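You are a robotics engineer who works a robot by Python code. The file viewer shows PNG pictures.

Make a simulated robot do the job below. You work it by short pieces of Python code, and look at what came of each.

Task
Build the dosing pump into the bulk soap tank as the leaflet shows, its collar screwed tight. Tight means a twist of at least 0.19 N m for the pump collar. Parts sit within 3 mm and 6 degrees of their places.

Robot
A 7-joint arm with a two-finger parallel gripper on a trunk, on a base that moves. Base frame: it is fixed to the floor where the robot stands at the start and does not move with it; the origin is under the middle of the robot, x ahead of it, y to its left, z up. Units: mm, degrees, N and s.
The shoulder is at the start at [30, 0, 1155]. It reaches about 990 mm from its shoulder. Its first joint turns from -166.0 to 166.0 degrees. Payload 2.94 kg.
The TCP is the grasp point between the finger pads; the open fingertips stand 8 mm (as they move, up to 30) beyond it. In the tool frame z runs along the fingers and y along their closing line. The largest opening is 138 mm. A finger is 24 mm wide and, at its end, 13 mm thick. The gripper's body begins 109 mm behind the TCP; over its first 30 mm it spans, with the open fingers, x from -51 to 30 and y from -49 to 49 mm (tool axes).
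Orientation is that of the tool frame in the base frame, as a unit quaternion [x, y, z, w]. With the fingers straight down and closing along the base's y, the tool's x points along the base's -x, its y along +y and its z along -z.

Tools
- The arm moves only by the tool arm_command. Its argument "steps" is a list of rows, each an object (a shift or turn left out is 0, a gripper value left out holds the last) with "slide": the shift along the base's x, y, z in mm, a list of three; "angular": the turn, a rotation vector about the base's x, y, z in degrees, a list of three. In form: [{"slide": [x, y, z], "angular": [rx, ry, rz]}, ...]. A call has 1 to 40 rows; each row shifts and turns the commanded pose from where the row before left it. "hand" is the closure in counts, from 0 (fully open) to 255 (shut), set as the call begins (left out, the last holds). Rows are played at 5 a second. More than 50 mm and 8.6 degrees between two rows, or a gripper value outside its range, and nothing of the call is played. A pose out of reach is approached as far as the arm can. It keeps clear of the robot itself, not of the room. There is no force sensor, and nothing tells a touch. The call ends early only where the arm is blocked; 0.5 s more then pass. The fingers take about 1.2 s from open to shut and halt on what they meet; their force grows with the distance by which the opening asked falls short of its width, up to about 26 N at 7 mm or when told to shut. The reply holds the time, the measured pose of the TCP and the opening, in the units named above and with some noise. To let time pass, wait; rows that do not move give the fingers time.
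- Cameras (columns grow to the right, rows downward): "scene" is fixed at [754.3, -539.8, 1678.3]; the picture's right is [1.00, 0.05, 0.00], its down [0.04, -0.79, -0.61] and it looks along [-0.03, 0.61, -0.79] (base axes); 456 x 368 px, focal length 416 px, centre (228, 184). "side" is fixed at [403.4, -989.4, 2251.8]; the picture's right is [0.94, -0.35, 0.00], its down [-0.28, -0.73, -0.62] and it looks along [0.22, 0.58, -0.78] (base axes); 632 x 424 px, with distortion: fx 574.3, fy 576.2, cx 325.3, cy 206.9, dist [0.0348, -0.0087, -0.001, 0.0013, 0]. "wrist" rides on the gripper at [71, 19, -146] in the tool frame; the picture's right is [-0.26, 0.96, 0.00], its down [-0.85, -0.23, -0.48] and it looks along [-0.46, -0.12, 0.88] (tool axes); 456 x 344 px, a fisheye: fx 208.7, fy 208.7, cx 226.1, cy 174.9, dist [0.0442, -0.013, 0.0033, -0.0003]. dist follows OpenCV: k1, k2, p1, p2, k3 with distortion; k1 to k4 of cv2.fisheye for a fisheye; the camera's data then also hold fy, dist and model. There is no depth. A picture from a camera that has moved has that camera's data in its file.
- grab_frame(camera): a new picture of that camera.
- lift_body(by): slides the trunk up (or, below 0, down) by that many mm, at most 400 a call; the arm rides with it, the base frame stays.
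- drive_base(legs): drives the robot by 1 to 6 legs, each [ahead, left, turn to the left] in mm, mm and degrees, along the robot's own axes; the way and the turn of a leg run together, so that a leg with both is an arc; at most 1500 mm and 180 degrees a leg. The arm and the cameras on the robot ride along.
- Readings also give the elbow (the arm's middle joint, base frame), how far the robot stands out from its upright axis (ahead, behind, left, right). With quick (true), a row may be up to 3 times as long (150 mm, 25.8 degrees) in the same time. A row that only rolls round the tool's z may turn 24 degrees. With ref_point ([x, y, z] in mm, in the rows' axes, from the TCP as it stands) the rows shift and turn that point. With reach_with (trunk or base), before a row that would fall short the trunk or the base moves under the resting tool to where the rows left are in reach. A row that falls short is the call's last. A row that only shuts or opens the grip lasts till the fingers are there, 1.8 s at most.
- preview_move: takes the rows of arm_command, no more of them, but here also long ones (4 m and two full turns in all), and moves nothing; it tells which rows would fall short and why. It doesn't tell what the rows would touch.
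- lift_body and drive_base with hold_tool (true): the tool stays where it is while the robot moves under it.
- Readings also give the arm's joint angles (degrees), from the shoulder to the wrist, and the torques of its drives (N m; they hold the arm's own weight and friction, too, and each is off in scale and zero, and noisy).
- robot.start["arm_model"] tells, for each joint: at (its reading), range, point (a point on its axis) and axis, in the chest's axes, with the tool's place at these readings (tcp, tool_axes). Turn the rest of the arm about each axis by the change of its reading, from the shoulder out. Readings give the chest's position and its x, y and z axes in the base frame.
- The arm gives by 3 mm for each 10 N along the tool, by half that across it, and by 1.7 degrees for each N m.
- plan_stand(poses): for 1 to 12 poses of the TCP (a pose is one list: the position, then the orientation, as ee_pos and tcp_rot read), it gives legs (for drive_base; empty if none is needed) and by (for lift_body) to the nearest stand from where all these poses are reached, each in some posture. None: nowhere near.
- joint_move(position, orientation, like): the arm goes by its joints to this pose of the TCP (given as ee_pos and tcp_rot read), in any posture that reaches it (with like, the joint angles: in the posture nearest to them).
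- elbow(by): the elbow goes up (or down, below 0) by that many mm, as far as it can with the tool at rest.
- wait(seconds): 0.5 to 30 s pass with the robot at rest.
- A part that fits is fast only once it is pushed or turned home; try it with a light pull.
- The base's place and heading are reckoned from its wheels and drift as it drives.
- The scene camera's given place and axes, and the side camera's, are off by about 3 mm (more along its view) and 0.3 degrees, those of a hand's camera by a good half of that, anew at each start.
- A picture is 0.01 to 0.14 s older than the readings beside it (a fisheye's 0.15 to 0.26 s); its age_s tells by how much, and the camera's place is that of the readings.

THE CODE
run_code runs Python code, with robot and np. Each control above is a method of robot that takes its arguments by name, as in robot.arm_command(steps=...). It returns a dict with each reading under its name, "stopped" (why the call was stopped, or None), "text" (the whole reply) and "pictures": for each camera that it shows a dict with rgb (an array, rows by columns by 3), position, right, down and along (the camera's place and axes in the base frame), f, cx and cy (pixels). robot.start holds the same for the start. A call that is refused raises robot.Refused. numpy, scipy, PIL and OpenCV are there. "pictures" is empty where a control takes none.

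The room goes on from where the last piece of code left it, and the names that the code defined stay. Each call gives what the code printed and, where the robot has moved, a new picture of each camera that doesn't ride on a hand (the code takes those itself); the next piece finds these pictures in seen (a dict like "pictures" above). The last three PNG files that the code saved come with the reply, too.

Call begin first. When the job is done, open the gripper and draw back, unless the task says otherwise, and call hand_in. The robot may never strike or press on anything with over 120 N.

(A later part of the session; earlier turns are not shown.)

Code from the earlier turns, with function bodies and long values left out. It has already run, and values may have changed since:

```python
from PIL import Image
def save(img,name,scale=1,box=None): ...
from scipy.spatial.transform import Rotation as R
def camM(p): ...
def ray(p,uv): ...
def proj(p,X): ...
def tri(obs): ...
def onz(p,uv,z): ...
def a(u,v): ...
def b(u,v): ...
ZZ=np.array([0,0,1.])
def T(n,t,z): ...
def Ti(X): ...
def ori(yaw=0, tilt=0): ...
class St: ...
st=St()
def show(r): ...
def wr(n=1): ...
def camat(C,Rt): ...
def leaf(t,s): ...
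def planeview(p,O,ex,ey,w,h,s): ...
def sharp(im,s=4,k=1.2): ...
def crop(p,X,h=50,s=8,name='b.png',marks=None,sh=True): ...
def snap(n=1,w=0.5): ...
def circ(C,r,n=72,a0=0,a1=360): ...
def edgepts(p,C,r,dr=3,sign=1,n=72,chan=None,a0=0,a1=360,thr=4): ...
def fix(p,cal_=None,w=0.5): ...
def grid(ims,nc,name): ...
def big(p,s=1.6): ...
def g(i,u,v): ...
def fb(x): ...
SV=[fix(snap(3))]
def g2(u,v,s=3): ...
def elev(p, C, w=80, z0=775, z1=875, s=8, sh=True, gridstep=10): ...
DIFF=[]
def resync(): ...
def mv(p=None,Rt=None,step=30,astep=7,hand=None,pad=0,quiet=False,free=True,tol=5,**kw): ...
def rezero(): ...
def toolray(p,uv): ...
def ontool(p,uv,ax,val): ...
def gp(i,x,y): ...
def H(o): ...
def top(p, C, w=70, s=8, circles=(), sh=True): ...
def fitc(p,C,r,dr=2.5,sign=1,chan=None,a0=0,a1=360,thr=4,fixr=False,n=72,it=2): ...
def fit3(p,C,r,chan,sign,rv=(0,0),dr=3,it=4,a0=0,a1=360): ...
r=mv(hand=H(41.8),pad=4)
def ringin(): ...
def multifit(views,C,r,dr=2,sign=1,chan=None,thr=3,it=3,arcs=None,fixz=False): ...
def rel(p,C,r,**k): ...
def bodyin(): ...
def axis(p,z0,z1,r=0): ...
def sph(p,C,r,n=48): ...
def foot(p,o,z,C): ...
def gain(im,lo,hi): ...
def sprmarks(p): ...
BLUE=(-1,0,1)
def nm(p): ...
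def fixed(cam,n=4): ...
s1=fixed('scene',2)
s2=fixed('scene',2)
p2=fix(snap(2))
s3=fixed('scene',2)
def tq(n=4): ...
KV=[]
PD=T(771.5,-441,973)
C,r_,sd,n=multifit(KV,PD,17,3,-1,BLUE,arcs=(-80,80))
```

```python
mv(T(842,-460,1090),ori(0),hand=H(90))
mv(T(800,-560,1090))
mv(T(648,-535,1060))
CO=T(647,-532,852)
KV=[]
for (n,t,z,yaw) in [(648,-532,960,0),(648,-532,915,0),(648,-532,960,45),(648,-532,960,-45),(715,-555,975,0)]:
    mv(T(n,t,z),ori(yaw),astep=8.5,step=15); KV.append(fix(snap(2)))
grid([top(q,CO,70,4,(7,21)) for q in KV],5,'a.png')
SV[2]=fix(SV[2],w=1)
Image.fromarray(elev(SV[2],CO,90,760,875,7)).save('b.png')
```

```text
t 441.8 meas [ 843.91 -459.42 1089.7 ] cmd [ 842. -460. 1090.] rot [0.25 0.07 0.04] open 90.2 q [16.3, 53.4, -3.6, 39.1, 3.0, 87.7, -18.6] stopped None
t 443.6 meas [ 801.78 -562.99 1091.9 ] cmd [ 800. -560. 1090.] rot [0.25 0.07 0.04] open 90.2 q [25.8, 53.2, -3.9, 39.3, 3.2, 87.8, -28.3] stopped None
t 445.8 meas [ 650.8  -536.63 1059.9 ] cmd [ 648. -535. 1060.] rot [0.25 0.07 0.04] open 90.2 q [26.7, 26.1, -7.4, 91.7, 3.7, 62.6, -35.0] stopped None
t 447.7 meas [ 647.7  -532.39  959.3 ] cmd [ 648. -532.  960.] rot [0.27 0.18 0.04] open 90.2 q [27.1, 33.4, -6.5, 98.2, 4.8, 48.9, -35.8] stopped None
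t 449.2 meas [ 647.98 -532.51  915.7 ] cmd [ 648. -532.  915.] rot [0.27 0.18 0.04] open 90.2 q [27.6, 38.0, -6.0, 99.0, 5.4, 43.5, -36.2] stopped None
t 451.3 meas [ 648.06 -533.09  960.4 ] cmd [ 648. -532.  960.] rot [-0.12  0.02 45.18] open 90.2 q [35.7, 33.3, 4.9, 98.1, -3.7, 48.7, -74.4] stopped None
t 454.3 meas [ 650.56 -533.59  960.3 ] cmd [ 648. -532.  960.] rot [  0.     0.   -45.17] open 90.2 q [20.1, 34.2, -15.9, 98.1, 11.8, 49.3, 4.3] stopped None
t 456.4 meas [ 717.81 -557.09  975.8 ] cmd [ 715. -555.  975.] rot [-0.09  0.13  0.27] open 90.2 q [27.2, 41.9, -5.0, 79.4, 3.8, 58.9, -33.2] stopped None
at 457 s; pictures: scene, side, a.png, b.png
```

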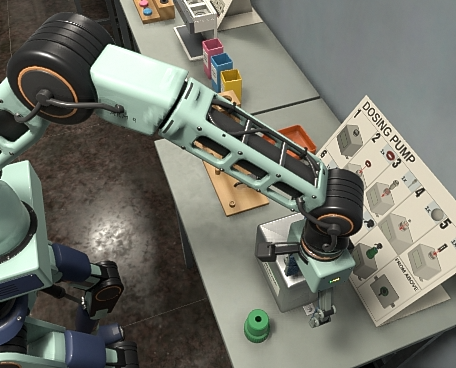

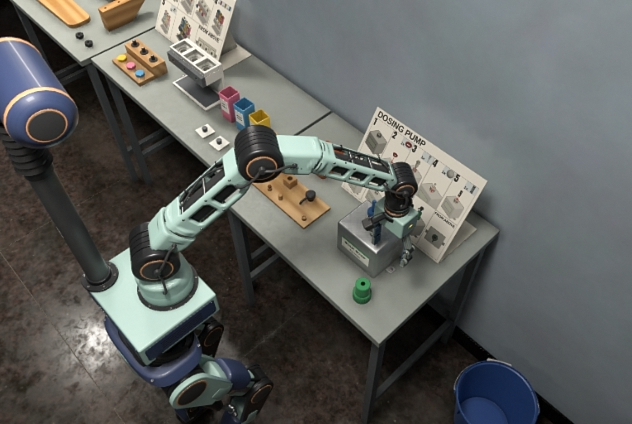

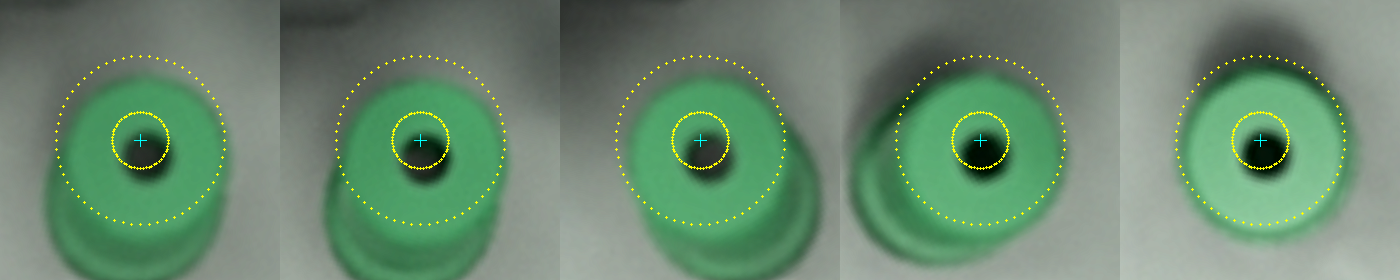

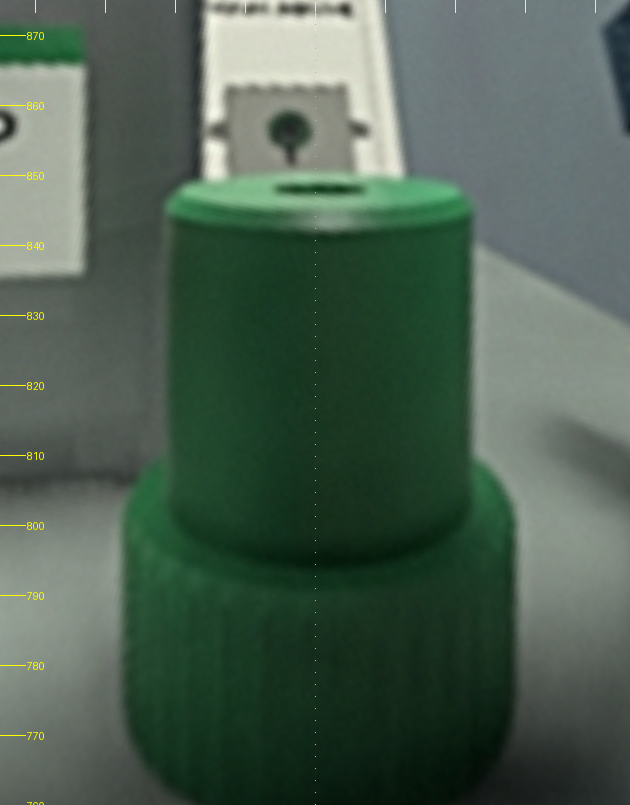

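```python
C,r_,sd,n=multifit(KV,T(643,-533.3,850),6.3,2.5,1); print('hole',Ti(C),r_,sd,n); CO=C
GR=(-0.5,1,-0.5)
C2,r2,sd,n=multifit(KV,CO-ZZ*2,21,2.5,-1,GR,arcs=(110,250)); print('top edge',Ti(C2),r2,sd,n)
Image.fromarray(elev(SV[2],CO,90,755,870,7)).save('b.png')
DIFF[:]=DIFF[-6:]; rezero()
mv(np.r_[CO[:2],960],ori(0),hand=H(62),step=15)
```

```text
hole [ 643.28 -533.62  849.41] 5.958813003717771 0.3028709316767402 [60, 60, 60, 60, 60]
top edge [ 643.13 -533.46  841.89] 22.630167563211902 0.387020296606595 [60, 60, 60, 60, 60]
rezero 6 [ 1.32 -1.22  0.23] [0.1  0.09 0.07] sd [1.52 0.22 0.51 0.14 0.13 0.14]
t 458.5 meas [ 643.83 -532.83  960.2 ] cmd [ 643.28 -533.62  960.  ] rot [-0.13 -0.09  0.16] open 62.1 q [28.5, 32.9, -5.2, 99.1, 3.8, 48.1, -35.4] stopped None
at 458 s; pictures: scene, side, b.png
```

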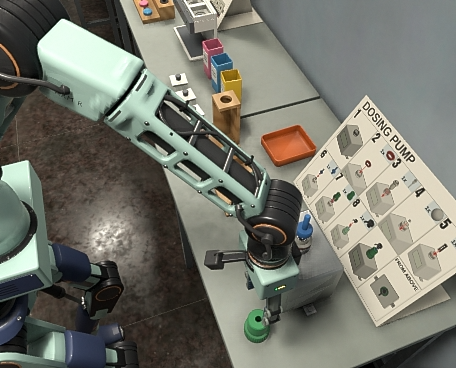

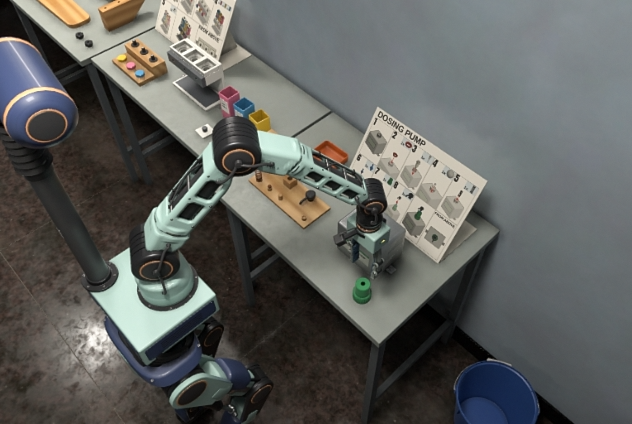

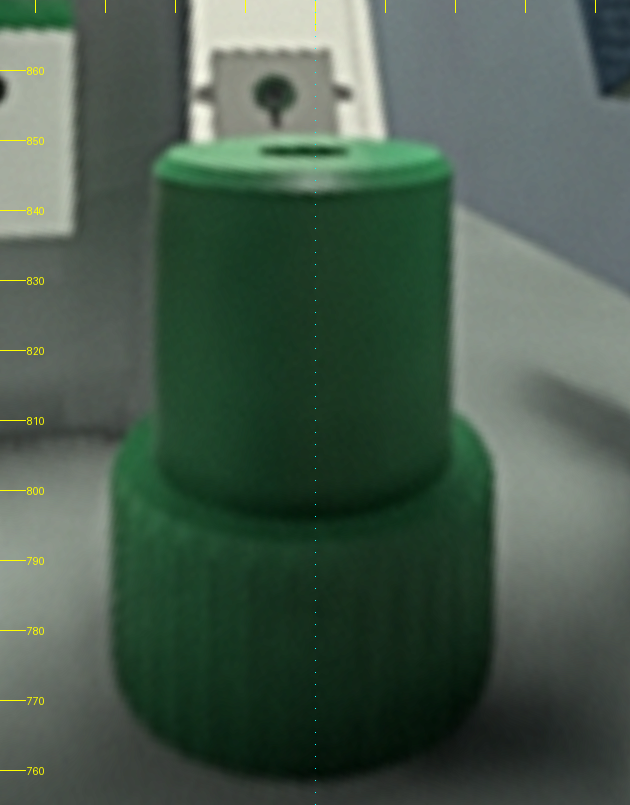

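```python
mv(np.r_[CO[:2],895],step=10)
p1=fix(snap(2)); d=rel(p1,CO,6,dr=2.5)
mv(np.r_[(st.p+d)[:2],865],step=5)
p1=fix(snap(2)); d=rel(p1,CO,6,dr=2.5)
mv(np.r_[(st.p+d)[:2],852],step=3)
p1=fix(snap(2)); d=rel(p1,CO,6,dr=2.5)
mv(hand=H(37.5),pad=4)
p2=fix(snap(2)); d=rel(p2,p2['tp']-ZZ*3,6,dr=2.5)
mv(st.p+ZZ*25,step=4)
p3=fix(snap(2)); d=rel(p3,p3['tp']-ZZ*3,6,dr=2.5)
def cm(p): return [(circ(p['tp']-ZZ*3,6,36),(255,0,0)),(circ(p['tp']-ZZ*5,21),(255,255,0)),(circ(p['tp']-ZZ*68,27),(255,0,255))]
grid([crop(p,p['tp']-ZZ*20,50,4.6,None,marks=cm(p)) for p in (p1,p2,p3)],3,'a.png')
```

```text
t 460.3 meas [ 642.7  -532.68  894.3 ] cmd [ 643.28 -533.62  895.  ] rot [0.13 0.09 0.16] open 62.1 q [28.9, 39.5, -4.5, 100.4, 4.4, 40.4, -35.9] stopped None
  rel [ -0.04  -1.15 -45.49] abs [ 642.99 -534.32  849.41] r 6.14 sd 0.1 72 open 62.1
t 462.5 meas [ 644.4  -534.04  864.7 ] cmd [ 643.24 -534.77  865.  ] rot [0.02 0.11 0.16] open 62.1 q [29.3, 43.0, -4.1, 100.1, 4.7, 37.2, -36.1] stopped None
  rel [ -0.92   0.46 -15.64] abs [ 642.84 -533.97  849.41] r 6.19 sd 0.1 72 open 62.1
t 464.4 meas [ 643.28 -535.42  852.8 ] cmd [ 642.32 -534.31  852.  ] rot [0.   0.   0.16] open 62.1 q [29.5, 44.4, -4.0, 100.2, 4.8, 35.6, -36.3] stopped None
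  rel [ 0.6   0.95 -3.04] abs [ 643.46 -534.04  849.41] r 6.21 sd 0.12 72 open 62.1
t 466.4 meas [ 643.39 -535.68  853.  ] cmd [ 642.32 -534.31  852.  ] rot [0.   0.   0.16] open 42.6 q [29.5, 44.4, -4.0, 100.2, 4.7, 35.6, -36.3] stopped None
  rel [ 0.5   0.21 -3.  ] abs [ 643.36 -534.78  849.5 ] r 6.2 sd 0.15 72 open 42.6
t 468.6 meas [ 643.12 -532.96  877.8 ] cmd [ 642.32 -534.31  877.  ] rot [0.   0.   0.16] open 42.6 q [29.2, 41.5, -4.2, 100.5, 4.5, 38.2, -36.0] stopped None
  rel [ 0.46  0.14 -3.  ] abs [ 643.23 -533.51  874.25] r 6.31 sd 0.13 72 open 42.6
at 469 s; pictures: scene, side, a.png
```

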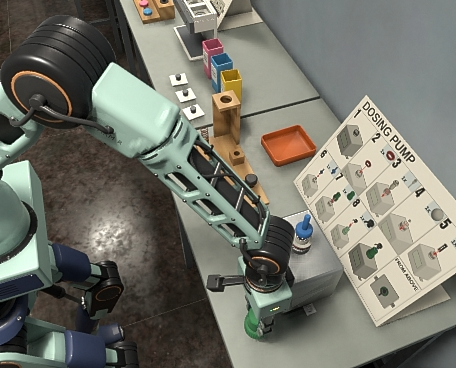

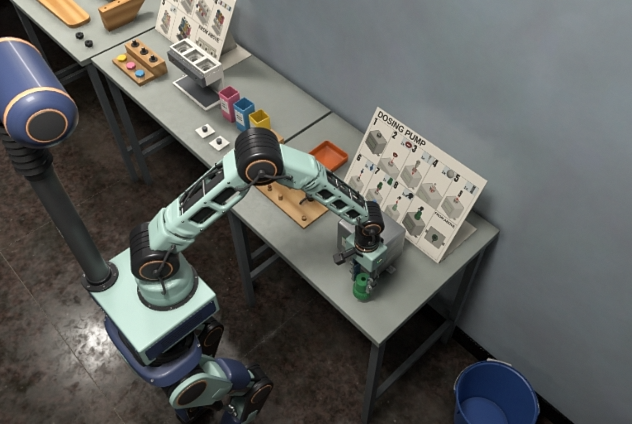

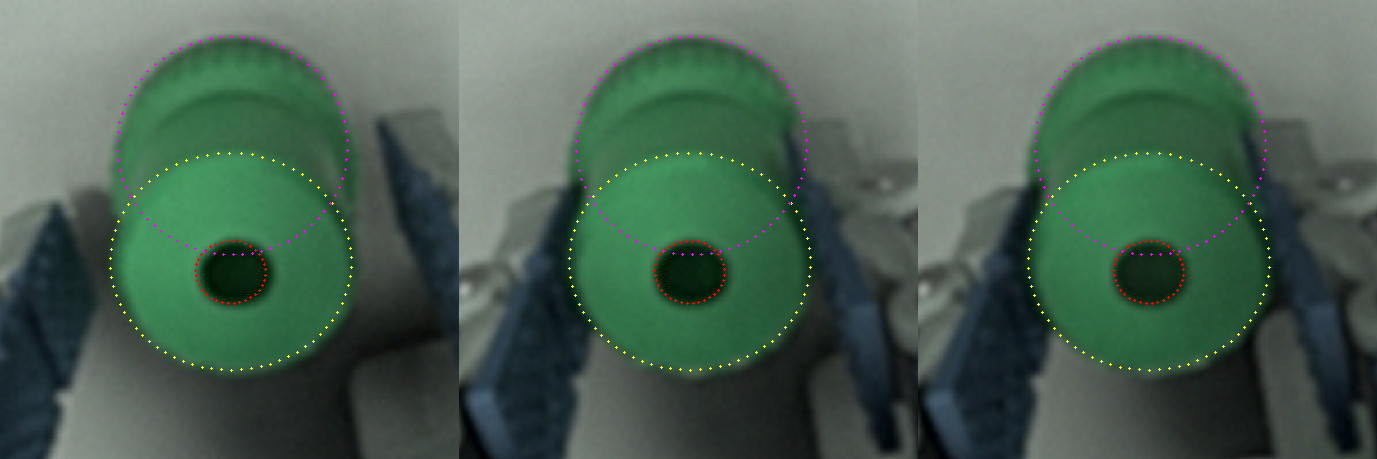

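```python
mv(T(642.3,-534.3,1130),step=12)
mv(T(770.9,-441.2,1135),step=10)
mv(T(770.9,-441.2,1115),step=4)
p1=fix(snap(3)); rel(p1,p1['tp']-ZZ*3,6,dr=2.5)
def am(p):
    c=p['tp'][:2]; return [(circ(np.r_[c,940.7],22),(255,0,0)),(circ(np.r_[c,973],16.6),(255,255,0)),(circ(np.r_[c,915],21.5),(0,255,255))]
crop(p1,p1['tp']-ZZ*110,35,12,'a.png',marks=am(p1));
print(*tq())
```

```text
t 473.9 meas [ 643.75 -533.01 1130.6 ] cmd [ 642.3 -534.3 1130. ] rot [0.   0.   0.16] open 42.6 q [28.1, 21.5, -5.6, 86.6, 2.1, 72.0, -34.1] stopped None
t 477.6 meas [ 772.61 -442.47 1134.1 ] cmd [ 770.9 -441.2 1135. ] rot [0.   0.   0.16] open 42.6 q [16.4, 35.0, -2.6, 64.6, 1.5, 80.5, -18.9] stopped None
t 479.0 meas [ 771.08 -441.72 1115.2 ] cmd [ 770.9 -441.2 1115. ] rot [0.   0.   0.16] open 42.6 q [16.4, 35.4, -2.6, 67.3, 1.5, 77.4, -18.9] stopped None
  rel [ 0.47  0.2  -3.  ] abs [ 771.42 -441.24 1112.2 ] r 6.23 sd 0.15 72 open 42.6
a.png origin 190 94 scale 12
[  0.03 -23.86  -0.11  -8.    -0.04  -0.02  -0.02] [0.1  0.18] [ 770.98 -441.68 1115.4 ]
at 482 s; pictures: scene, side, a.png
```

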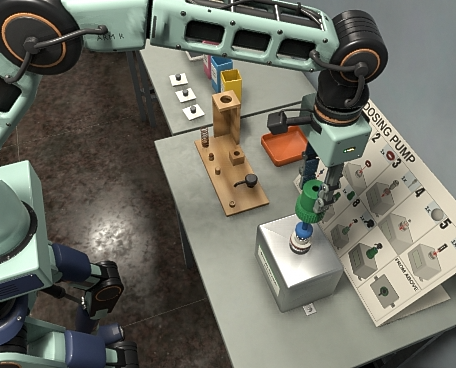

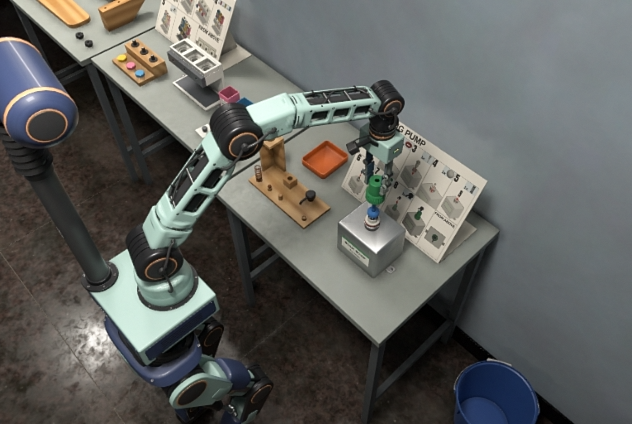

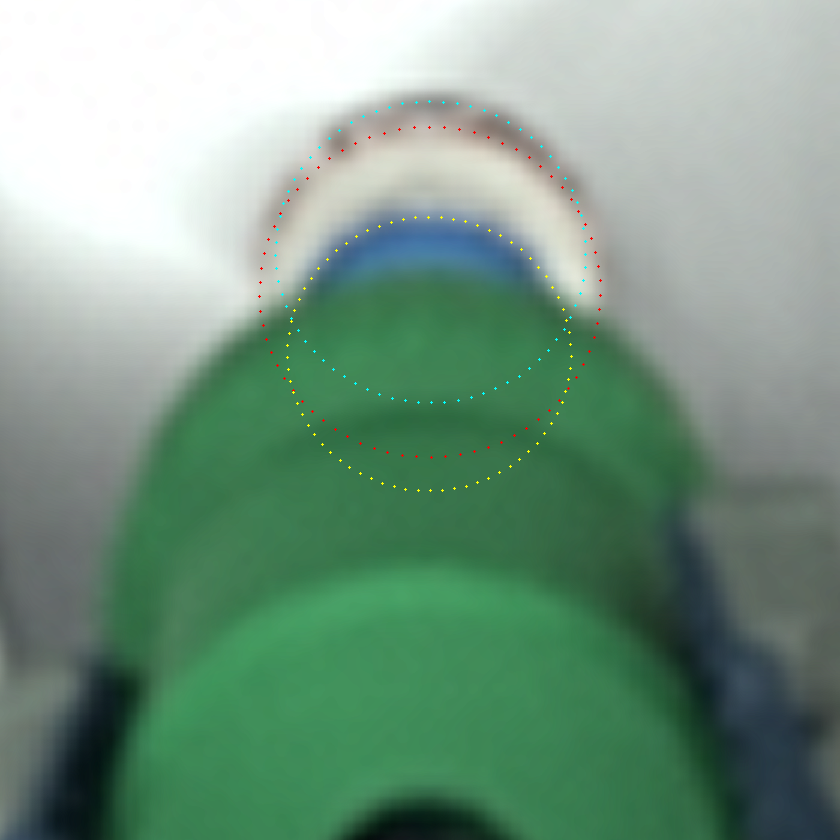

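```python
def descend(xy,zs,base=None,lim=1.3,Rt=None):
    for z in zs:
        r=mv(np.r_[xy[:2],z],Rt,step=3,free=False,quiet=True,tol=8)
        t,_,m=tq(2)
        if base is None: base=t
        dt=t-base; print(z,m,'dq2 %.2f dq4 %.2f'%(dt[1],dt[3]),t)
        if dt[1]>lim: print('contact'); break
    return base
XY=T(770.6,-441.4,0)
mv(XY+ZZ*1060,step=5,free=False)
base=descend(XY,[1050,1044,1040,1037,1034,1031,1028,1025,1022,1019,1016])
p1=fix(snap(2)); crop(p1,p1['tp']-ZZ*20,55,7,'a.png',marks=cm(p1));
```

```text
t 484.3 meas [ 771.87 -440.86 1059.1 ] cmd [ 770.6 -441.4 1060. ] rot [0.   0.   0.16] open 42.6 q [16.2, 37.3, -2.5, 73.1, 1.6, 69.7, -18.9] stopped None
1050 [ 773.12 -440.73 1049.8 ] dq2 0.00 dq4 0.00 [ -0.06 -24.21   0.    -7.69  -0.06   0.04  -0.01]
1044 [ 772.44 -440.02 1045.1 ] dq2 0.03 dq4 -0.21 [  0.1  -24.18  -0.07  -7.89  -0.03  -0.01  -0.04]
1040 [ 772.86 -440.84 1040.1 ] dq2 -0.12 dq4 -0.21 [ -0.06 -24.33  -0.31  -7.9   -0.07  -0.01  -0.04]
1037 [ 771.69 -439.48 1035.9 ] dq2 0.12 dq4 -0.09 [ -0.16 -24.09  -0.28  -7.78  -0.03  -0.01   0.01]
1034 [ 771.57 -440.3  1033.4 ] dq2 -0.16 dq4 -0.14 [  0.07 -24.38  -0.24  -7.83  -0.04  -0.05  -0.04]
1031 [ 771.46 -440.04 1031.7 ] dq2 -0.27 dq4 -0.29 [ -0.06 -24.48  -0.41  -7.97  -0.04   0.02  -0.03]
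1028 [ 771.33 -440.85 1027.6 ] dq2 -0.24 dq4 0.08 [ -0.01 -24.45  -0.21  -7.61   0.    -0.04  -0.08]
1025 [ 771.76 -440.6  1025.7 ] dq2 -0.46 dq4 -0.08 [ -0.07 -24.67   0.03  -7.77  -0.04  -0.02  -0.02]
1022 [ 772.02 -441.03 1022.  ] dq2 -0.77 dq4 -0.08 [  0.13 -24.98  -0.09  -7.77  -0.04  -0.02   0.01]
1019 [ 772.22 -440.03 1017.8 ] dq2 -0.19 dq4 0.18 [ -0.01 -24.4   -0.07  -7.51  -0.05   0.01  -0.01]
1016 [ 771.95 -440.68 1014.4 ] dq2 -0.28 dq4 -0.13 [  0.01 -24.49  -0.1   -7.82  -0.07  -0.01  -0.03]
a.png origin 170 103 scale 7
at 503 s; pictures: scene, side, a.png
```

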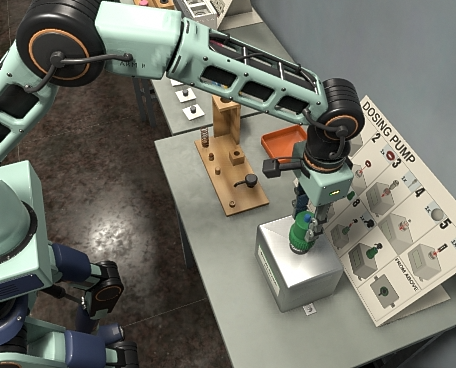

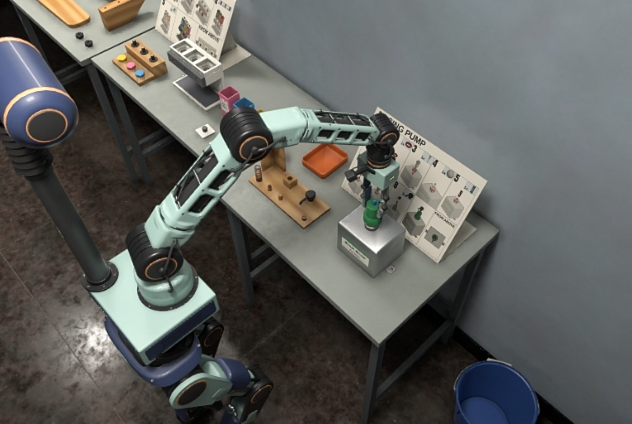

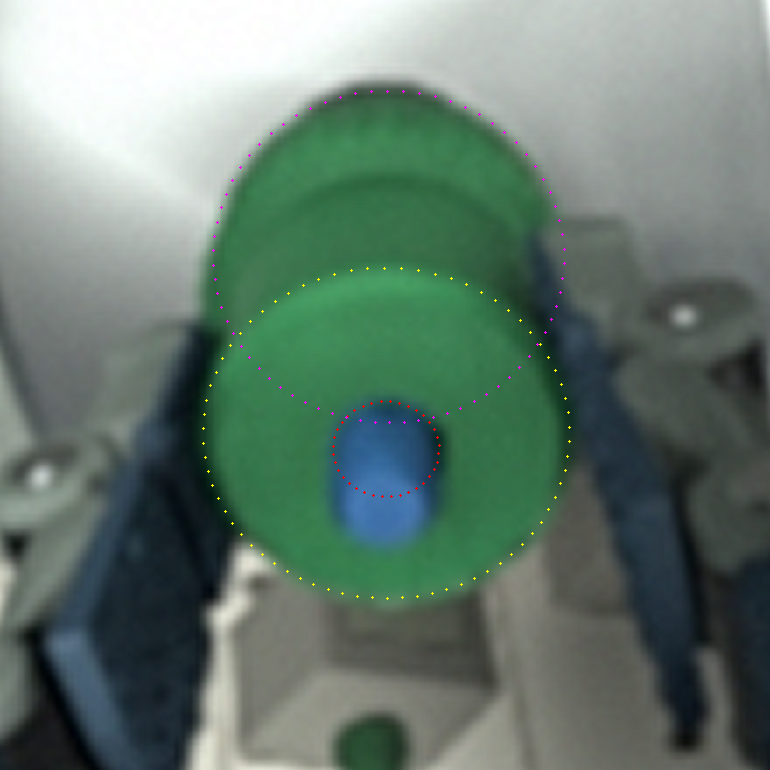

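```python
base=descend(XY,[1013,1011,1009,1007,1005,1003,1001,999,997,995,993,991,989])
p1=fix(snap(2)); crop(p1,p1['tp']-ZZ*20,55,7,'a.png',marks=cm(p1));
print(st.last['text'])
```

```text
1013 [ 771.83 -440.19 1013.  ] dq2 0.00 dq4 0.00 [  0.12 -24.75   0.08  -7.53  -0.01  -0.     0.01]
1011 [ 772.64 -440.32 1011.5 ] dq2 -0.24 dq4 0.04 [  0.04 -24.99  -0.07  -7.48  -0.03  -0.03  -0.07]
1009 [ 772.8  -440.71 1009.  ] dq2 -0.14 dq4 -0.02 [ -0.11 -24.89  -0.19  -7.54  -0.04  -0.02  -0.04]
1007 [ 773.2  -440.55 1005.9 ] dq2 -0.05 dq4 0.02 [ -0.08 -24.8   -0.27  -7.51   0.05  -0.2   -0.08]
1005 [ 771.49 -441.24 1005.5 ] dq2 0.16 dq4 0.14 [  0.04 -24.59   0.06  -7.38  -0.01  -0.07  -0.01]
1003 [ 771.46 -440.8  1003.2 ] dq2 -0.30 dq4 -0.89 [  0.61 -25.05  -0.61  -8.42  -0.34  -1.03   0.  ]
1001 [ 771.46 -440.8  1003.1 ] dq2 1.64 dq4 0.83 [  0.23 -23.11  -0.28  -6.7   -0.17  -0.13  -0.03]
contact
a.png origin 170 103 scale 7
clock: 511.9
ee_pos: [882.0, -107.4, 1003.2]
tcp_rot: [-0.199, 0.98, 0.001, -0.001]
opening: 42.6
joint angles: [16.4, 40.4, -2.4, 77.5, 1.8, 62.3, -19.2]
joint torques: [-0.18, -23.97, -0.5, -6.75, -0.37, -0.53, 0.07]
elbow: [556.2, -130.2, 1407.2]
joints allow a turn about the tool's z of: [220.0, -180.0]
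trunk travel left (down, up): [-375.0, 79.0]
robot x, y, heading: [273.7, -167.8, 22.7]
stands out: [637.0, 283.0, 283.0, 283.0]
chest position: [271.5, -170.3, 1156.7]
chest axes: [[0.9218, 0.3876, 0.0003], [-0.3876, 0.9218, -0.0002], [-0.0003, 0.0, 1.0]]
at 513 s; pictures: scene, side, a.png
```

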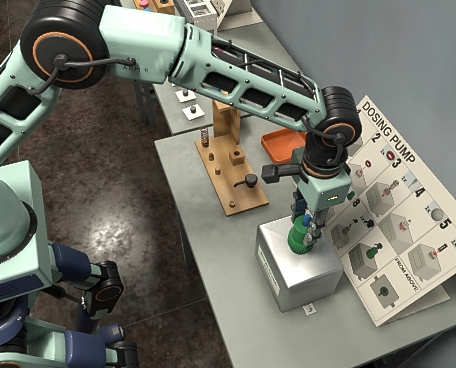

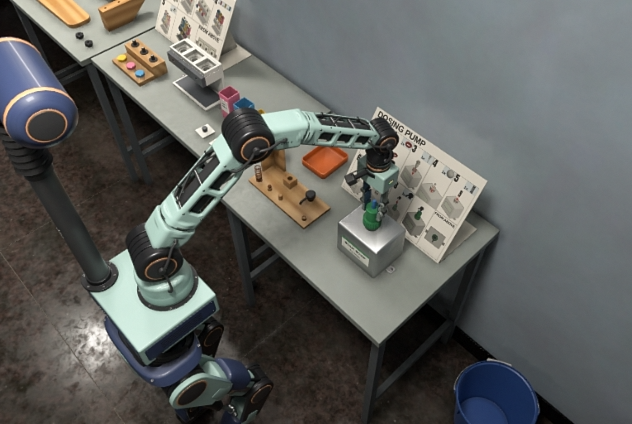

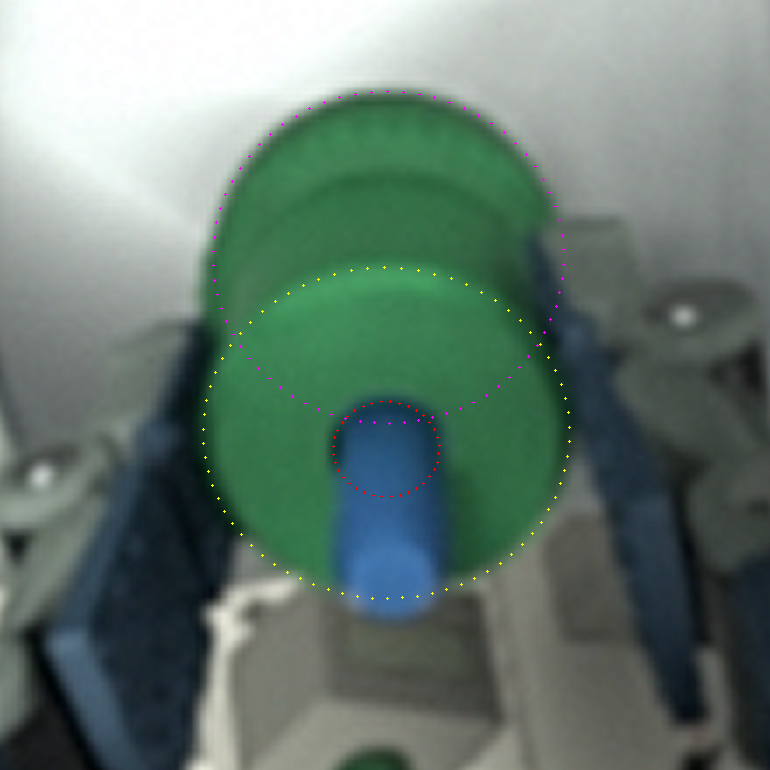

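```python
AX=T(771.0,-441.3,0); HO=np.array([-0.45,0.15,0])
def spose(yaw,z,ho=None):
    Rt=ori(yaw); o=Rt.apply(HO if ho is None else ho); return np.r_[(AX-o)[:2],z],Rt
SL=[]
def turn(yaw,z,astep=5,n=3):
    p,Rt=spose(yaw,z); r=mv(p,Rt,astep=astep,step=3,free=False,quiet=True,tol=8)
    rs=[robot.wait(seconds=0.5) for i in range(n)]
    t=np.mean([x['joint torques'] for x in rs],0); m=Ti(rs[-1]['ee_pos'])
    e=(R.from_quat(rs[-1]['tcp_rot'])*Rt.inv()).as_rotvec(degrees=True)[2]
    print('yaw %6.1f z %6.1f'%(yaw,z),m,'lag %5.2f'%e,'tq',t,'q7',rs[-1]['joint angles'][6],'open',rs[-1]['opening'])
    SL.append((yaw,z,m,e,t)); return m,e,t
z=1001.0
for yaw in (-10,-25,-50,-75,-100,-125,-150):
    m,e,t=turn(yaw,1001+yaw*4/360)
    if abs(t[6])>0.3: break
p1=fix(snap(2)); crop(p1,p1['tp']-ZZ*20,55,7,'a.png',marks=cm(p1));
```

```text
yaw  -10.0 z 1000.9 [ 771.5 -440.7 1003.1] lag -0.06 tq [  0.26 -21.61  -0.4   -6.93  -0.13  -0.89  -0.01] q7 -10.1 open 42.6
yaw  -25.0 z 1000.7 [ 771.49 -440.48 1002.9 ] lag  0.02 tq [ -0.66 -21.45  -0.12  -6.87   0.35  -0.9    0.04] q7 3.4 open 42.6
yaw  -50.0 z 1000.4 [ 771.66 -440.34 1002.7 ] lag  0.02 tq [  0.08 -21.18  -0.63  -6.72   0.03  -0.86   0.01] q7 25.9 open 42.6
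yaw  -75.0 z 1000.2 [ 772.05 -439.41 1002.3 ] lag -0.26 tq [  0.19 -20.14  -0.99  -6.05   0.04  -0.81   0.02] q7 48.4 open 42.6
yaw -100.0 z  999.9 [ 772.36 -439.44 1002.  ] lag -0.14 tq [  0.08 -19.77  -1.32  -5.65   0.06  -0.77   0.  ] q7 70.9 open 42.6
yaw -125.0 z  999.6 [ 771.66 -441.1  1001.1 ] lag  0.02 tq [  0.22 -18.95  -1.7   -5.41   0.07  -0.94   0.01] q7 93.2 open 42.6
yaw -150.0 z  999.3 [ 771.72 -441.23 1000.8 ] lag -0.08 tq [ -0.23 -18.37  -1.65  -4.49  -0.06  -0.12   0.02] q7 115.5 open 42.6
a.png origin 170 103 scale 7
at 533 s; pictures: scene, side, a.png
```

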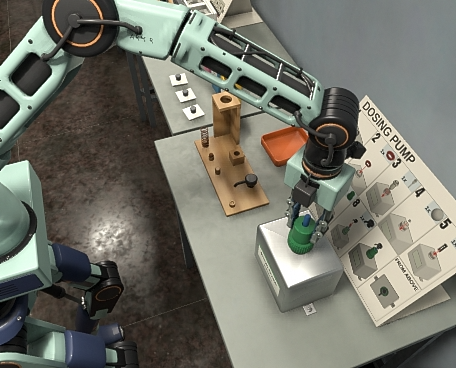

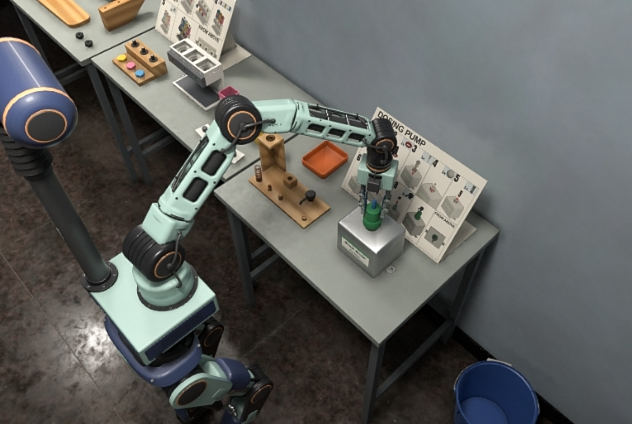

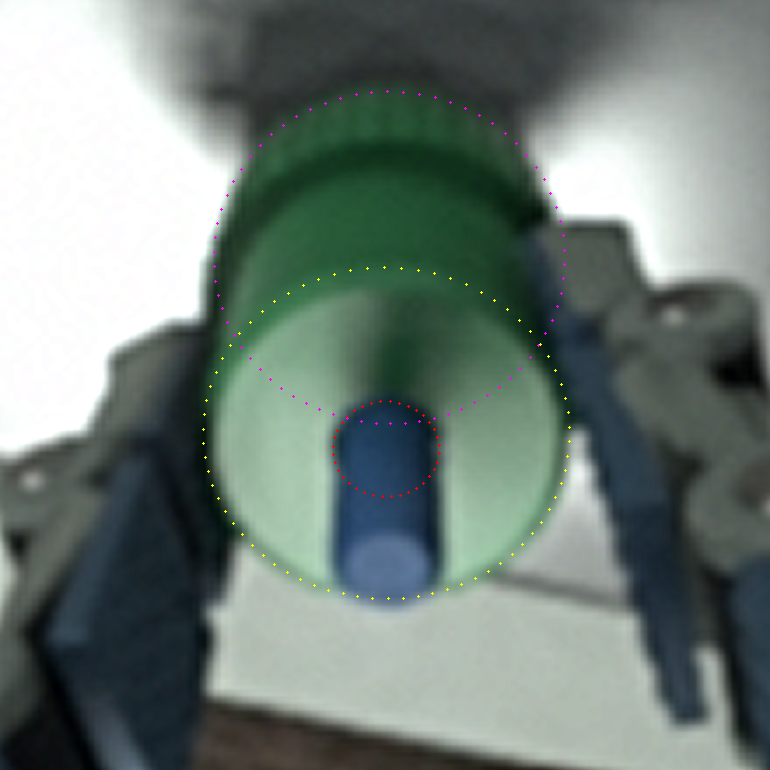

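```python
for z in (1001,1002.5,1004,1005.5):
    m,e,t=turn(-150,z)
    if t[1]<-27.5: break
```

```text
yaw -150.0 z 1001.0 [ 771.68 -441.32 1000.8 ] lag -0.08 tq [  0.93 -20.3   -2.5   -5.37  -0.49  -0.07  -0.01] q7 115.4 open 42.6
yaw -150.0 z 1002.5 [ 771.72 -441.23 1000.8 ] lag -0.08 tq [ -0.07 -23.63  -2.48  -6.97  -0.05   0.02   0.01] q7 115.5 open 42.6
yaw -150.0 z 1004.0 [ 771.68 -441.32 1000.8 ] lag -0.08 tq [  1.65 -25.33  -3.57  -7.48  -0.79  -0.41  -0.01] q7 115.4 open 42.6
yaw -150.0 z 1005.5 [ 771.81 -441.27 1000.9 ] lag -0.08 tq [  0.35 -29.1   -3.56  -9.97  -0.04  -0.66  -0.03] q7 115.5 open 42.6
at 540 s; pictures: scene, side
```

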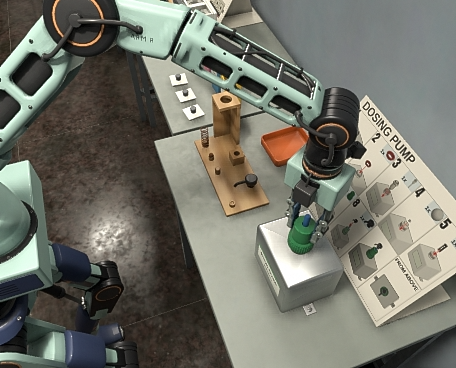

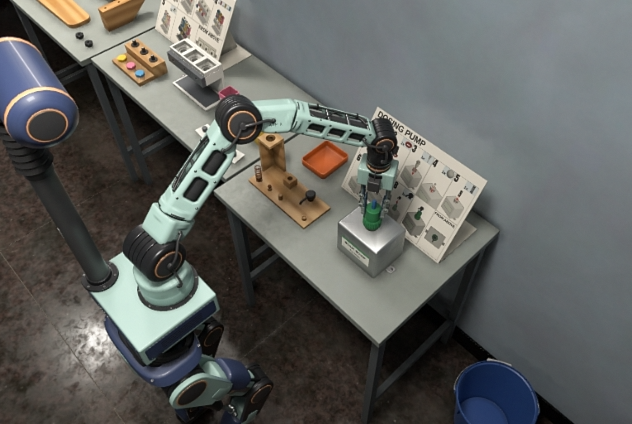

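```python
turn(-150,1002.5)
mv(hand=H(60),pad=3,free=False,quiet=True)
print('free',*tq())
HO=np.zeros(3)
KV=[]
for yaw in (-75,0,75,150):
    mv(*spose(yaw,1002),astep=8.5,quiet=True); KV.append(fix(snap(2))); print(yaw,*tq(3))
grid([crop(p,p['tp']-ZZ*20,50,3.5,None,marks=cm(p)) for p in KV],4,'a.png')
C2,r2,sd,n=multifit(KV,T(771.5,-441,932),27,3,-1,GR,arcs=(-45,45)); print('skirt',Ti(C2),r2,sd,n)
for p in KV: rel(p,T(771.5,-441,995),21,dr=2.5,sign=-1,chan=GR,a0=Ti(p['tR'].apply([-1,0,0]))[:2].dot([1,1j]).__complex__().__class__ and np.degrees(np.angle(Ti(p['tR'].apply([-1,0,0]))[:2].dot([1,1j])))-70,a1=np.degrees(np.angle(Ti(p['tR'].apply([-1,0,0]))[:2].dot([1,1j])))+50,fixr=True)
```

```text
yaw -150.0 z 1002.5 [ 771.72 -441.23 1000.8 ] lag -0.08 tq [ -0.03 -24.47  -2.56  -7.04   0.05  -0.44  -0.01] q7 115.5 open 42.6
free [ -0.02 -23.93  -2.47  -6.92  -0.03  -0.08  -0.03] [0.21 0.16] [ 771.72 -441.23 1000.8 ]
-75 [  0.2  -24.26  -1.16  -7.28  -0.03  -0.04  -0.03] [0.03 0.21] [ 771.88 -441.62  999.  ]
0 [  0.01 -24.45  -0.05  -7.23  -0.02  -0.05  -0.05] [0.13 0.06] [ 772.44 -441.32 1000.  ]
75 [  0.11 -24.29   0.87  -7.34  -0.06  -0.07  -0.02] [0.08 0.04] [ 771.92 -441.53  999.7 ]
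150 [ -0.04 -24.04   2.17  -6.96  -0.04  -0.08  -0.04] [0.09 0.15] [ 772.63 -440.85  999.5 ]
skirt [ 771.45 -440.69  930.03] 26.251824861545323 0.8216242004199626 [60, 60, 60, 59]
  rel [-0.34 -1.44 -5.5 ] abs [ 771.1 -442.9  995. ] r 21.0 sd 0.64 49 open 59.6
  rel [-0.22  0.29 -6.  ] abs [ 771.5  -441.02  995.  ] r 21.0 sd 0.4 47 open 59.6
  rel [-0.13  0.78 -5.8 ] abs [ 771.31 -440.68  995.  ] r 21.0 sd 0.54 37 open 59.6
  rel [-1.86  0.15 -5.75] abs [ 769.96 -440.93  995.  ] r 21.0 sd 0.42 49 open 59.6
at 562 s; pictures: scene, side, a.png
```

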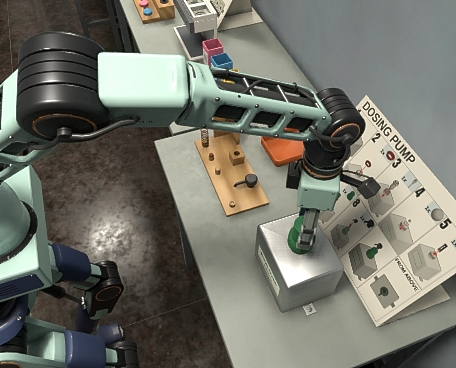

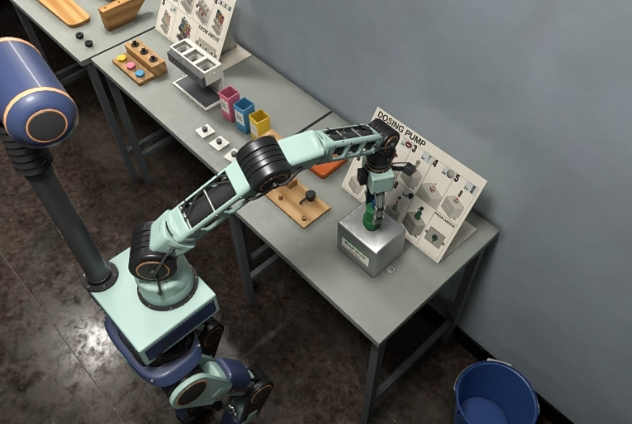

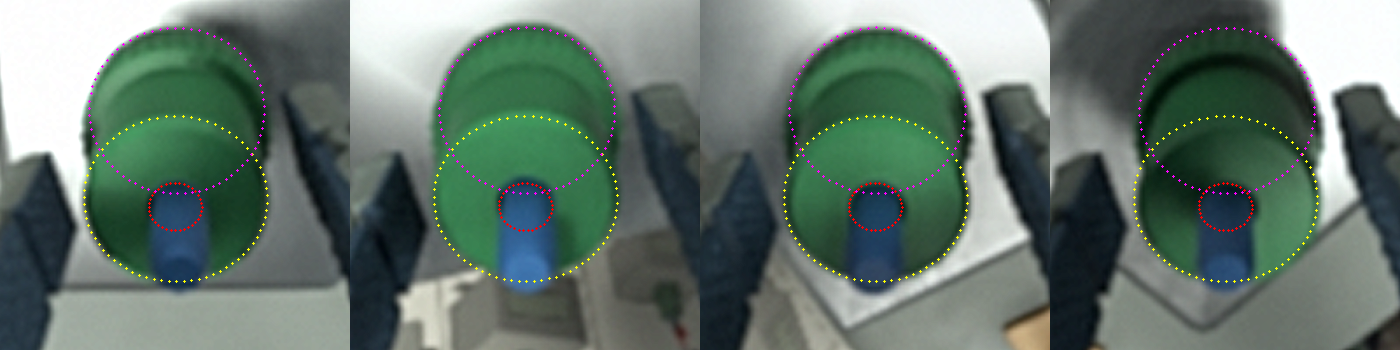

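```python
AX=T(770.4,-441.0,0)
mv(*spose(150,1002),quiet=True,free=False)
mv(hand=H(37),pad=3,free=False,quiet=True)
z=1002.
m,e,t=turn(150,z)
def screw(yaws,z,lim=0.14):
    prev=SL[-1][0]; t=SL[-1][4]
    for yaw in yaws:
        z+=np.clip((t[1]+23.3)*0.4,-1,1.5)+(yaw-prev)*4/360; prev=yaw
        m,e,t=turn(yaw,z,n=2)
        if abs(t[6]+0.03)>lim or abs(e)>0.8: print('twist rises'); break
    return z
z=screw(range(130,-151,-20),z)
p1=fix(snap(2)); crop(p1,p1['tp']-ZZ*20,55,7,'a.png',marks=cm(p1));
```

```text
yaw  150.0 z 1002.0 [ 771.66 -440.34 1000.4 ] lag -0.14 tq [ -0.12 -23.98   2.44  -6.9    0.01  -0.12  -0.01] q7 -152.9 open 42.8
yaw  130.0 z 1001.5 [ 771.7  -440.24 1000.3 ] lag -0.09 tq [  0.22 -23.74   1.98  -7.07  -0.12   0.    -0.04] q7 -135.0 open 42.8
yaw  110.0 z 1001.1 [ 771.87 -440.1  1000.1 ] lag -0.34 tq [  0.19 -22.53   1.29  -6.42  -0.04  -0.01  -0.05] q7 -116.9 open 42.8
yaw   90.0 z 1001.2 [ 771.91 -440.01  999.9 ] lag -0.12 tq [  0.02 -21.85   1.26  -5.95   0.03   0.31   0.  ] q7 -99.1 open 42.8
yaw   70.0 z 1001.5 [ 770.9  -440.34  999.1 ] lag -0.29 tq [ -0.15 -23.39   0.97  -5.92   0.14   1.19   0.01] q7 -81.0 open 42.8
yaw   50.0 z 1001.3 [ 770.99 -440.38  998.9 ] lag -0.30 tq [ -0.3  -23.99   0.64  -6.52   0.07   1.14   0.01] q7 -63.1 open 42.8
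yaw   30.0 z 1000.8 [ 771.13 -440.55  998.7 ] lag -0.18 tq [  0.07 -23.96   0.57  -7.14  -0.04   0.15  -0.03] q7 -45.3 open 42.8
yaw   10.0 z 1000.3 [ 772.2  -441.11  999.5 ] lag -0.39 tq [  0.08 -22.48   0.    -5.85  -0.04   0.95   0.01] q7 -27.3 open 42.8
yaw  -10.0 z 1000.4 [ 772.26 -441.24  999.4 ] lag -0.40 tq [ -0.19 -22.33   0.22  -5.5    0.1    1.31   0.04] q7 -9.4 open 42.8
yaw  -30.0 z 1000.6 [ 772.22 -441.33  999.2 ] lag -0.37 tq [ -0.05 -24.28  -0.46  -7.17   0.     0.1   -0.03] q7 8.5 open 42.8
yaw  -50.0 z 1000.0 [ 772.09 -441.38  999.  ] lag -0.34 tq [  0.04 -22.18  -0.82  -5.63  -0.02   1.08   0.03] q7 26.3 open 42.8
yaw  -70.0 z 1000.2 [ 770.83 -439.99  998.7 ] lag -0.09 tq [ -0.89 -23.14  -0.74  -5.89   0.3    1.42   0.01] q7 44.3 open 42.8
yaw  -90.0 z 1000.0 [ 770.79 -440.08  998.5 ] lag -0.37 tq [ -0.39 -23.67  -1.43  -6.05  -0.13   1.1    0.01] q7 62.1 open 42.8
yaw -110.0 z  999.7 [ 770.79 -440.08  998.3 ] lag -0.05 tq [ -0.22 -23.91  -1.83  -7.05   0.14   0.08  -0.06] q7 79.8 open 42.8
yaw -130.0 z  999.2 [ 771.16 -442.3   997.5 ] lag -0.21 tq [ -1.71 -24.23  -1.35  -7.21   0.75   0.29  -0.06] q7 97.3 open 42.8
yaw -150.0 z  998.6 [ 771.2 -442.2  997.4] lag  0.07 tq [ -1.92 -22.85  -1.27  -6.54   0.84   0.33   0.03] q7 115.1 open 42.8
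a.png origin 170 103 scale 7
at 598 s; pictures: scene, side, a.png
```

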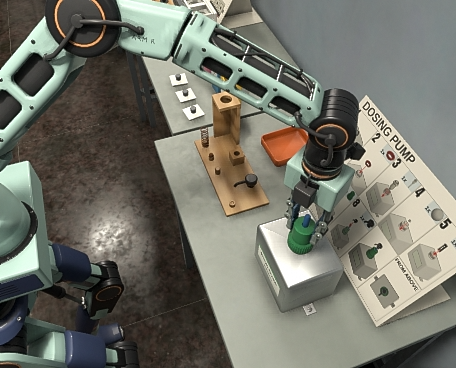

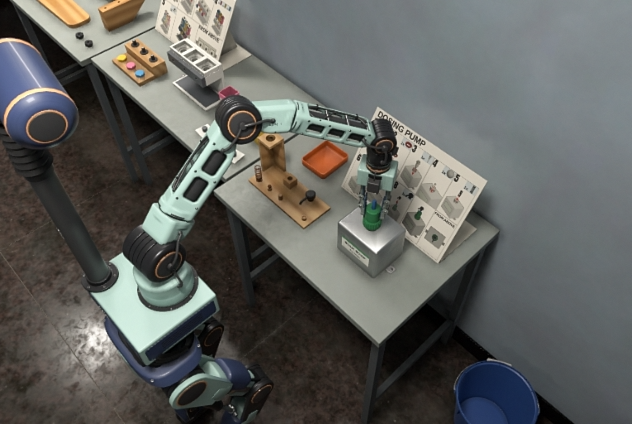

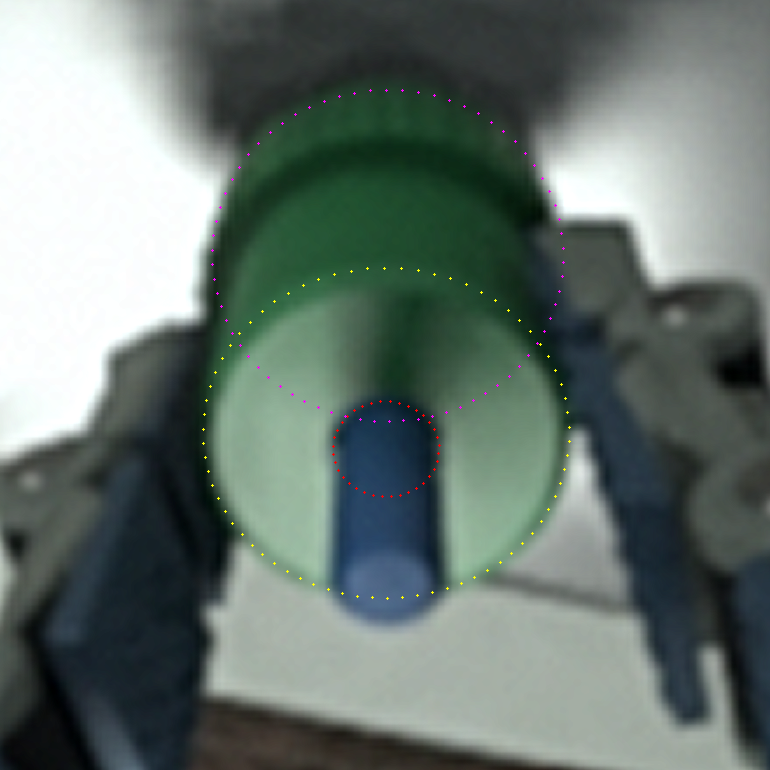

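```python
def regrip(z,yaw=150):
    mv(hand=H(60),pad=3,free=False,quiet=True)
    mv(*spose(yaw,z),astep=8.5,quiet=True)
    mv(hand=H(37),pad=3,free=False,quiet=True)
    return turn(yaw,z)
AX=T(770.7,-441.0,0)
z=999.
regrip(z)
z=screw(range(130,-151,-20),z)
p1=fix(snap(2)); crop(p1,p1['tp']-ZZ*20,55,7,'a.png',marks=cm(p1));
```

```text
yaw  150.0 z  999.0 [ 771.57 -441.06  998.3 ] lag -0.37 tq [ -1.72 -23.69  -2.61  -6.77   0.78   0.23  -0.01] q7 169.5 open 43.0
yaw  130.0 z  998.6 [ 771.39 -440.98  998.4 ] lag -0.34 tq [ -1.9  -22.78  -5.26  -2.15   0.7    0.43  -0.02] q7 172.6 open 43.0
STOPPED clock: 607.2
ee_pos: [882.1, -107.5, 998.5]
tcp_rot: [0.97, -0.242, -0.001, -0.003]
opening: 43.0
joint angles: [-19.7, 87.6, -104.4, 77.9, 90.9, 104.9, 172.5]
joint torques: [-2.1, -23.52, -5.61, -1.07, 0.52, 0.84, 0.04]
elbow: [588.1, 59.2, 1179.8]
out of reach, approached as far as the arm can: row 1 (row 1: joint 7 at its end (1 is at the shoulder); short by 0.0 mm and 4.0 degrees)
joints allow a turn about the tool's z of: [0.0, -340.0]
trunk travel left (down, up): [-375.0, 79.0]
robot x, y, heading: [273.6, -167.9, 22.7]
stands out: [642.0, 283.0, 283.0, 283.0]
chest position: [272.2, -169.2, 1158.2]
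chest axes: [[0.9219, 0.3875, 0.0006], [-0.3875, 0.9219, 0.0004], [-0.0003, -0.0006, 1.0]]
Traceback (most recent call last):
  File "code75", line 10, in <module>
    z=screw(range(130,-151,-20),z)
  File "code74", line 11, in screw
    m,e,t=turn(yaw,z,n=2)
          ~~~~^^^^^^^^^^^
  File "code71", line 7, in turn
    p,Rt=spose(yaw,z); r=mv(p,Rt,astep=astep,step=3,free=False,quiet=True,tol=8)
                         ~~^^^^^^^^^^^^^^^^^^^^^^^^^^^^^^^^^^^^^^^^^^^^^^^^^^^^^
  File "code19", line 16, in mv
    print('STOPPED',r['text']); st.p=np.array(r['ee_pos']); st.R=R.from_quat(r['tcp_rot']); DIFF.clear(); raise RuntimeError('stopped')
                                                                                                          ^^^^^^^^^^^^^^^^^^^^^^^^^^^^^
RuntimeError: stopped
at 607 s; pictures: scene, side
```

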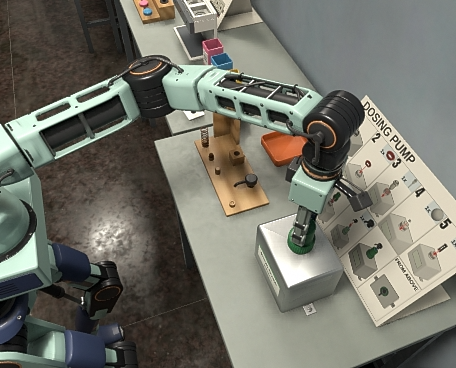

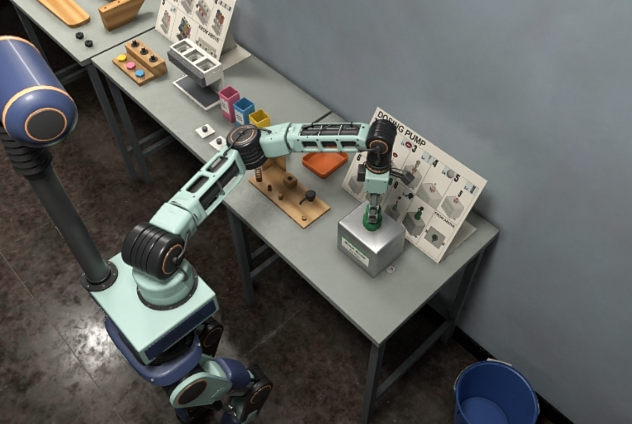

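```python
print((st.R*ori(0).inv()).as_rotvec(degrees=True))
mv(hand=H(66),pad=4,free=False)
mv(st.p+ZZ*75,step=8)
for yaw in (-190,-140):
    mv(T(771,-441,1075),ori(yaw),astep=6)
r=robot.elbow(by=300); print(r['text'])
```

```text
[  0.23  -0.39 129.18]
t 608.5 meas [ 771.13 -440.55  996.3 ] cmd [ 771.52 -440.93  998.5 ] rot [  0.06  -0.45 129.18] open 65.8 q [-19.8, 87.6, -104.3, 78.0, 90.8, 104.7, 172.4] stopped None
STOPPED clock: 609.5
ee_pos: [881.9, -106.3, 1011.4]
tcp_rot: [0.971, -0.238, -0.002, -0.003]
opening: 65.8
joint angles: [-19.9, 85.7, -104.0, 77.4, 89.0, 104.8, 172.1]
joint torques: [-0.64, -24.07, -6.04, 0.04, -0.09, -0.04, -0.02]
elbow: [586.7, 63.1, 1195.9]
out of reach, approached as far as the arm can: row 3 (row 3: joint 7 at its end (1 is at the shoulder); short by 8.0 mm and 0.0 degrees)
joints allow a turn about the tool's z of: [0.0, -360.0]
trunk travel left (down, up): [-375.0, 79.0]
robot x, y, heading: [273.6, -167.8, 22.7]
stands out: [642.0, 283.0, 283.0, 283.0]
chest position: [272.0, -170.1, 1160.8]
chest axes: [[0.9218, 0.3876, 0.0], [-0.3876, 0.9218, 0.0], [0.0, 0.0, 1.0]]
Traceback (most recent call last):
  File "code76", line 4, in <module>
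    mv(st.p+ZZ*75,step=8)
    ~~^^^^^^^^^^^^^^^^^^^
  File "code19", line 16, in mv
    print('STOPPED',r['text']); st.p=np.array(r['ee_pos']); st.R=R.from_quat(r['tcp_rot']); DIFF.clear(); raise RuntimeError('stopped')
                                                                                                          ^^^^^^^^^^^^^^^^^^^^^^^^^^^^^
RuntimeError: stopped
at 610 s; pictures: scene, side
```

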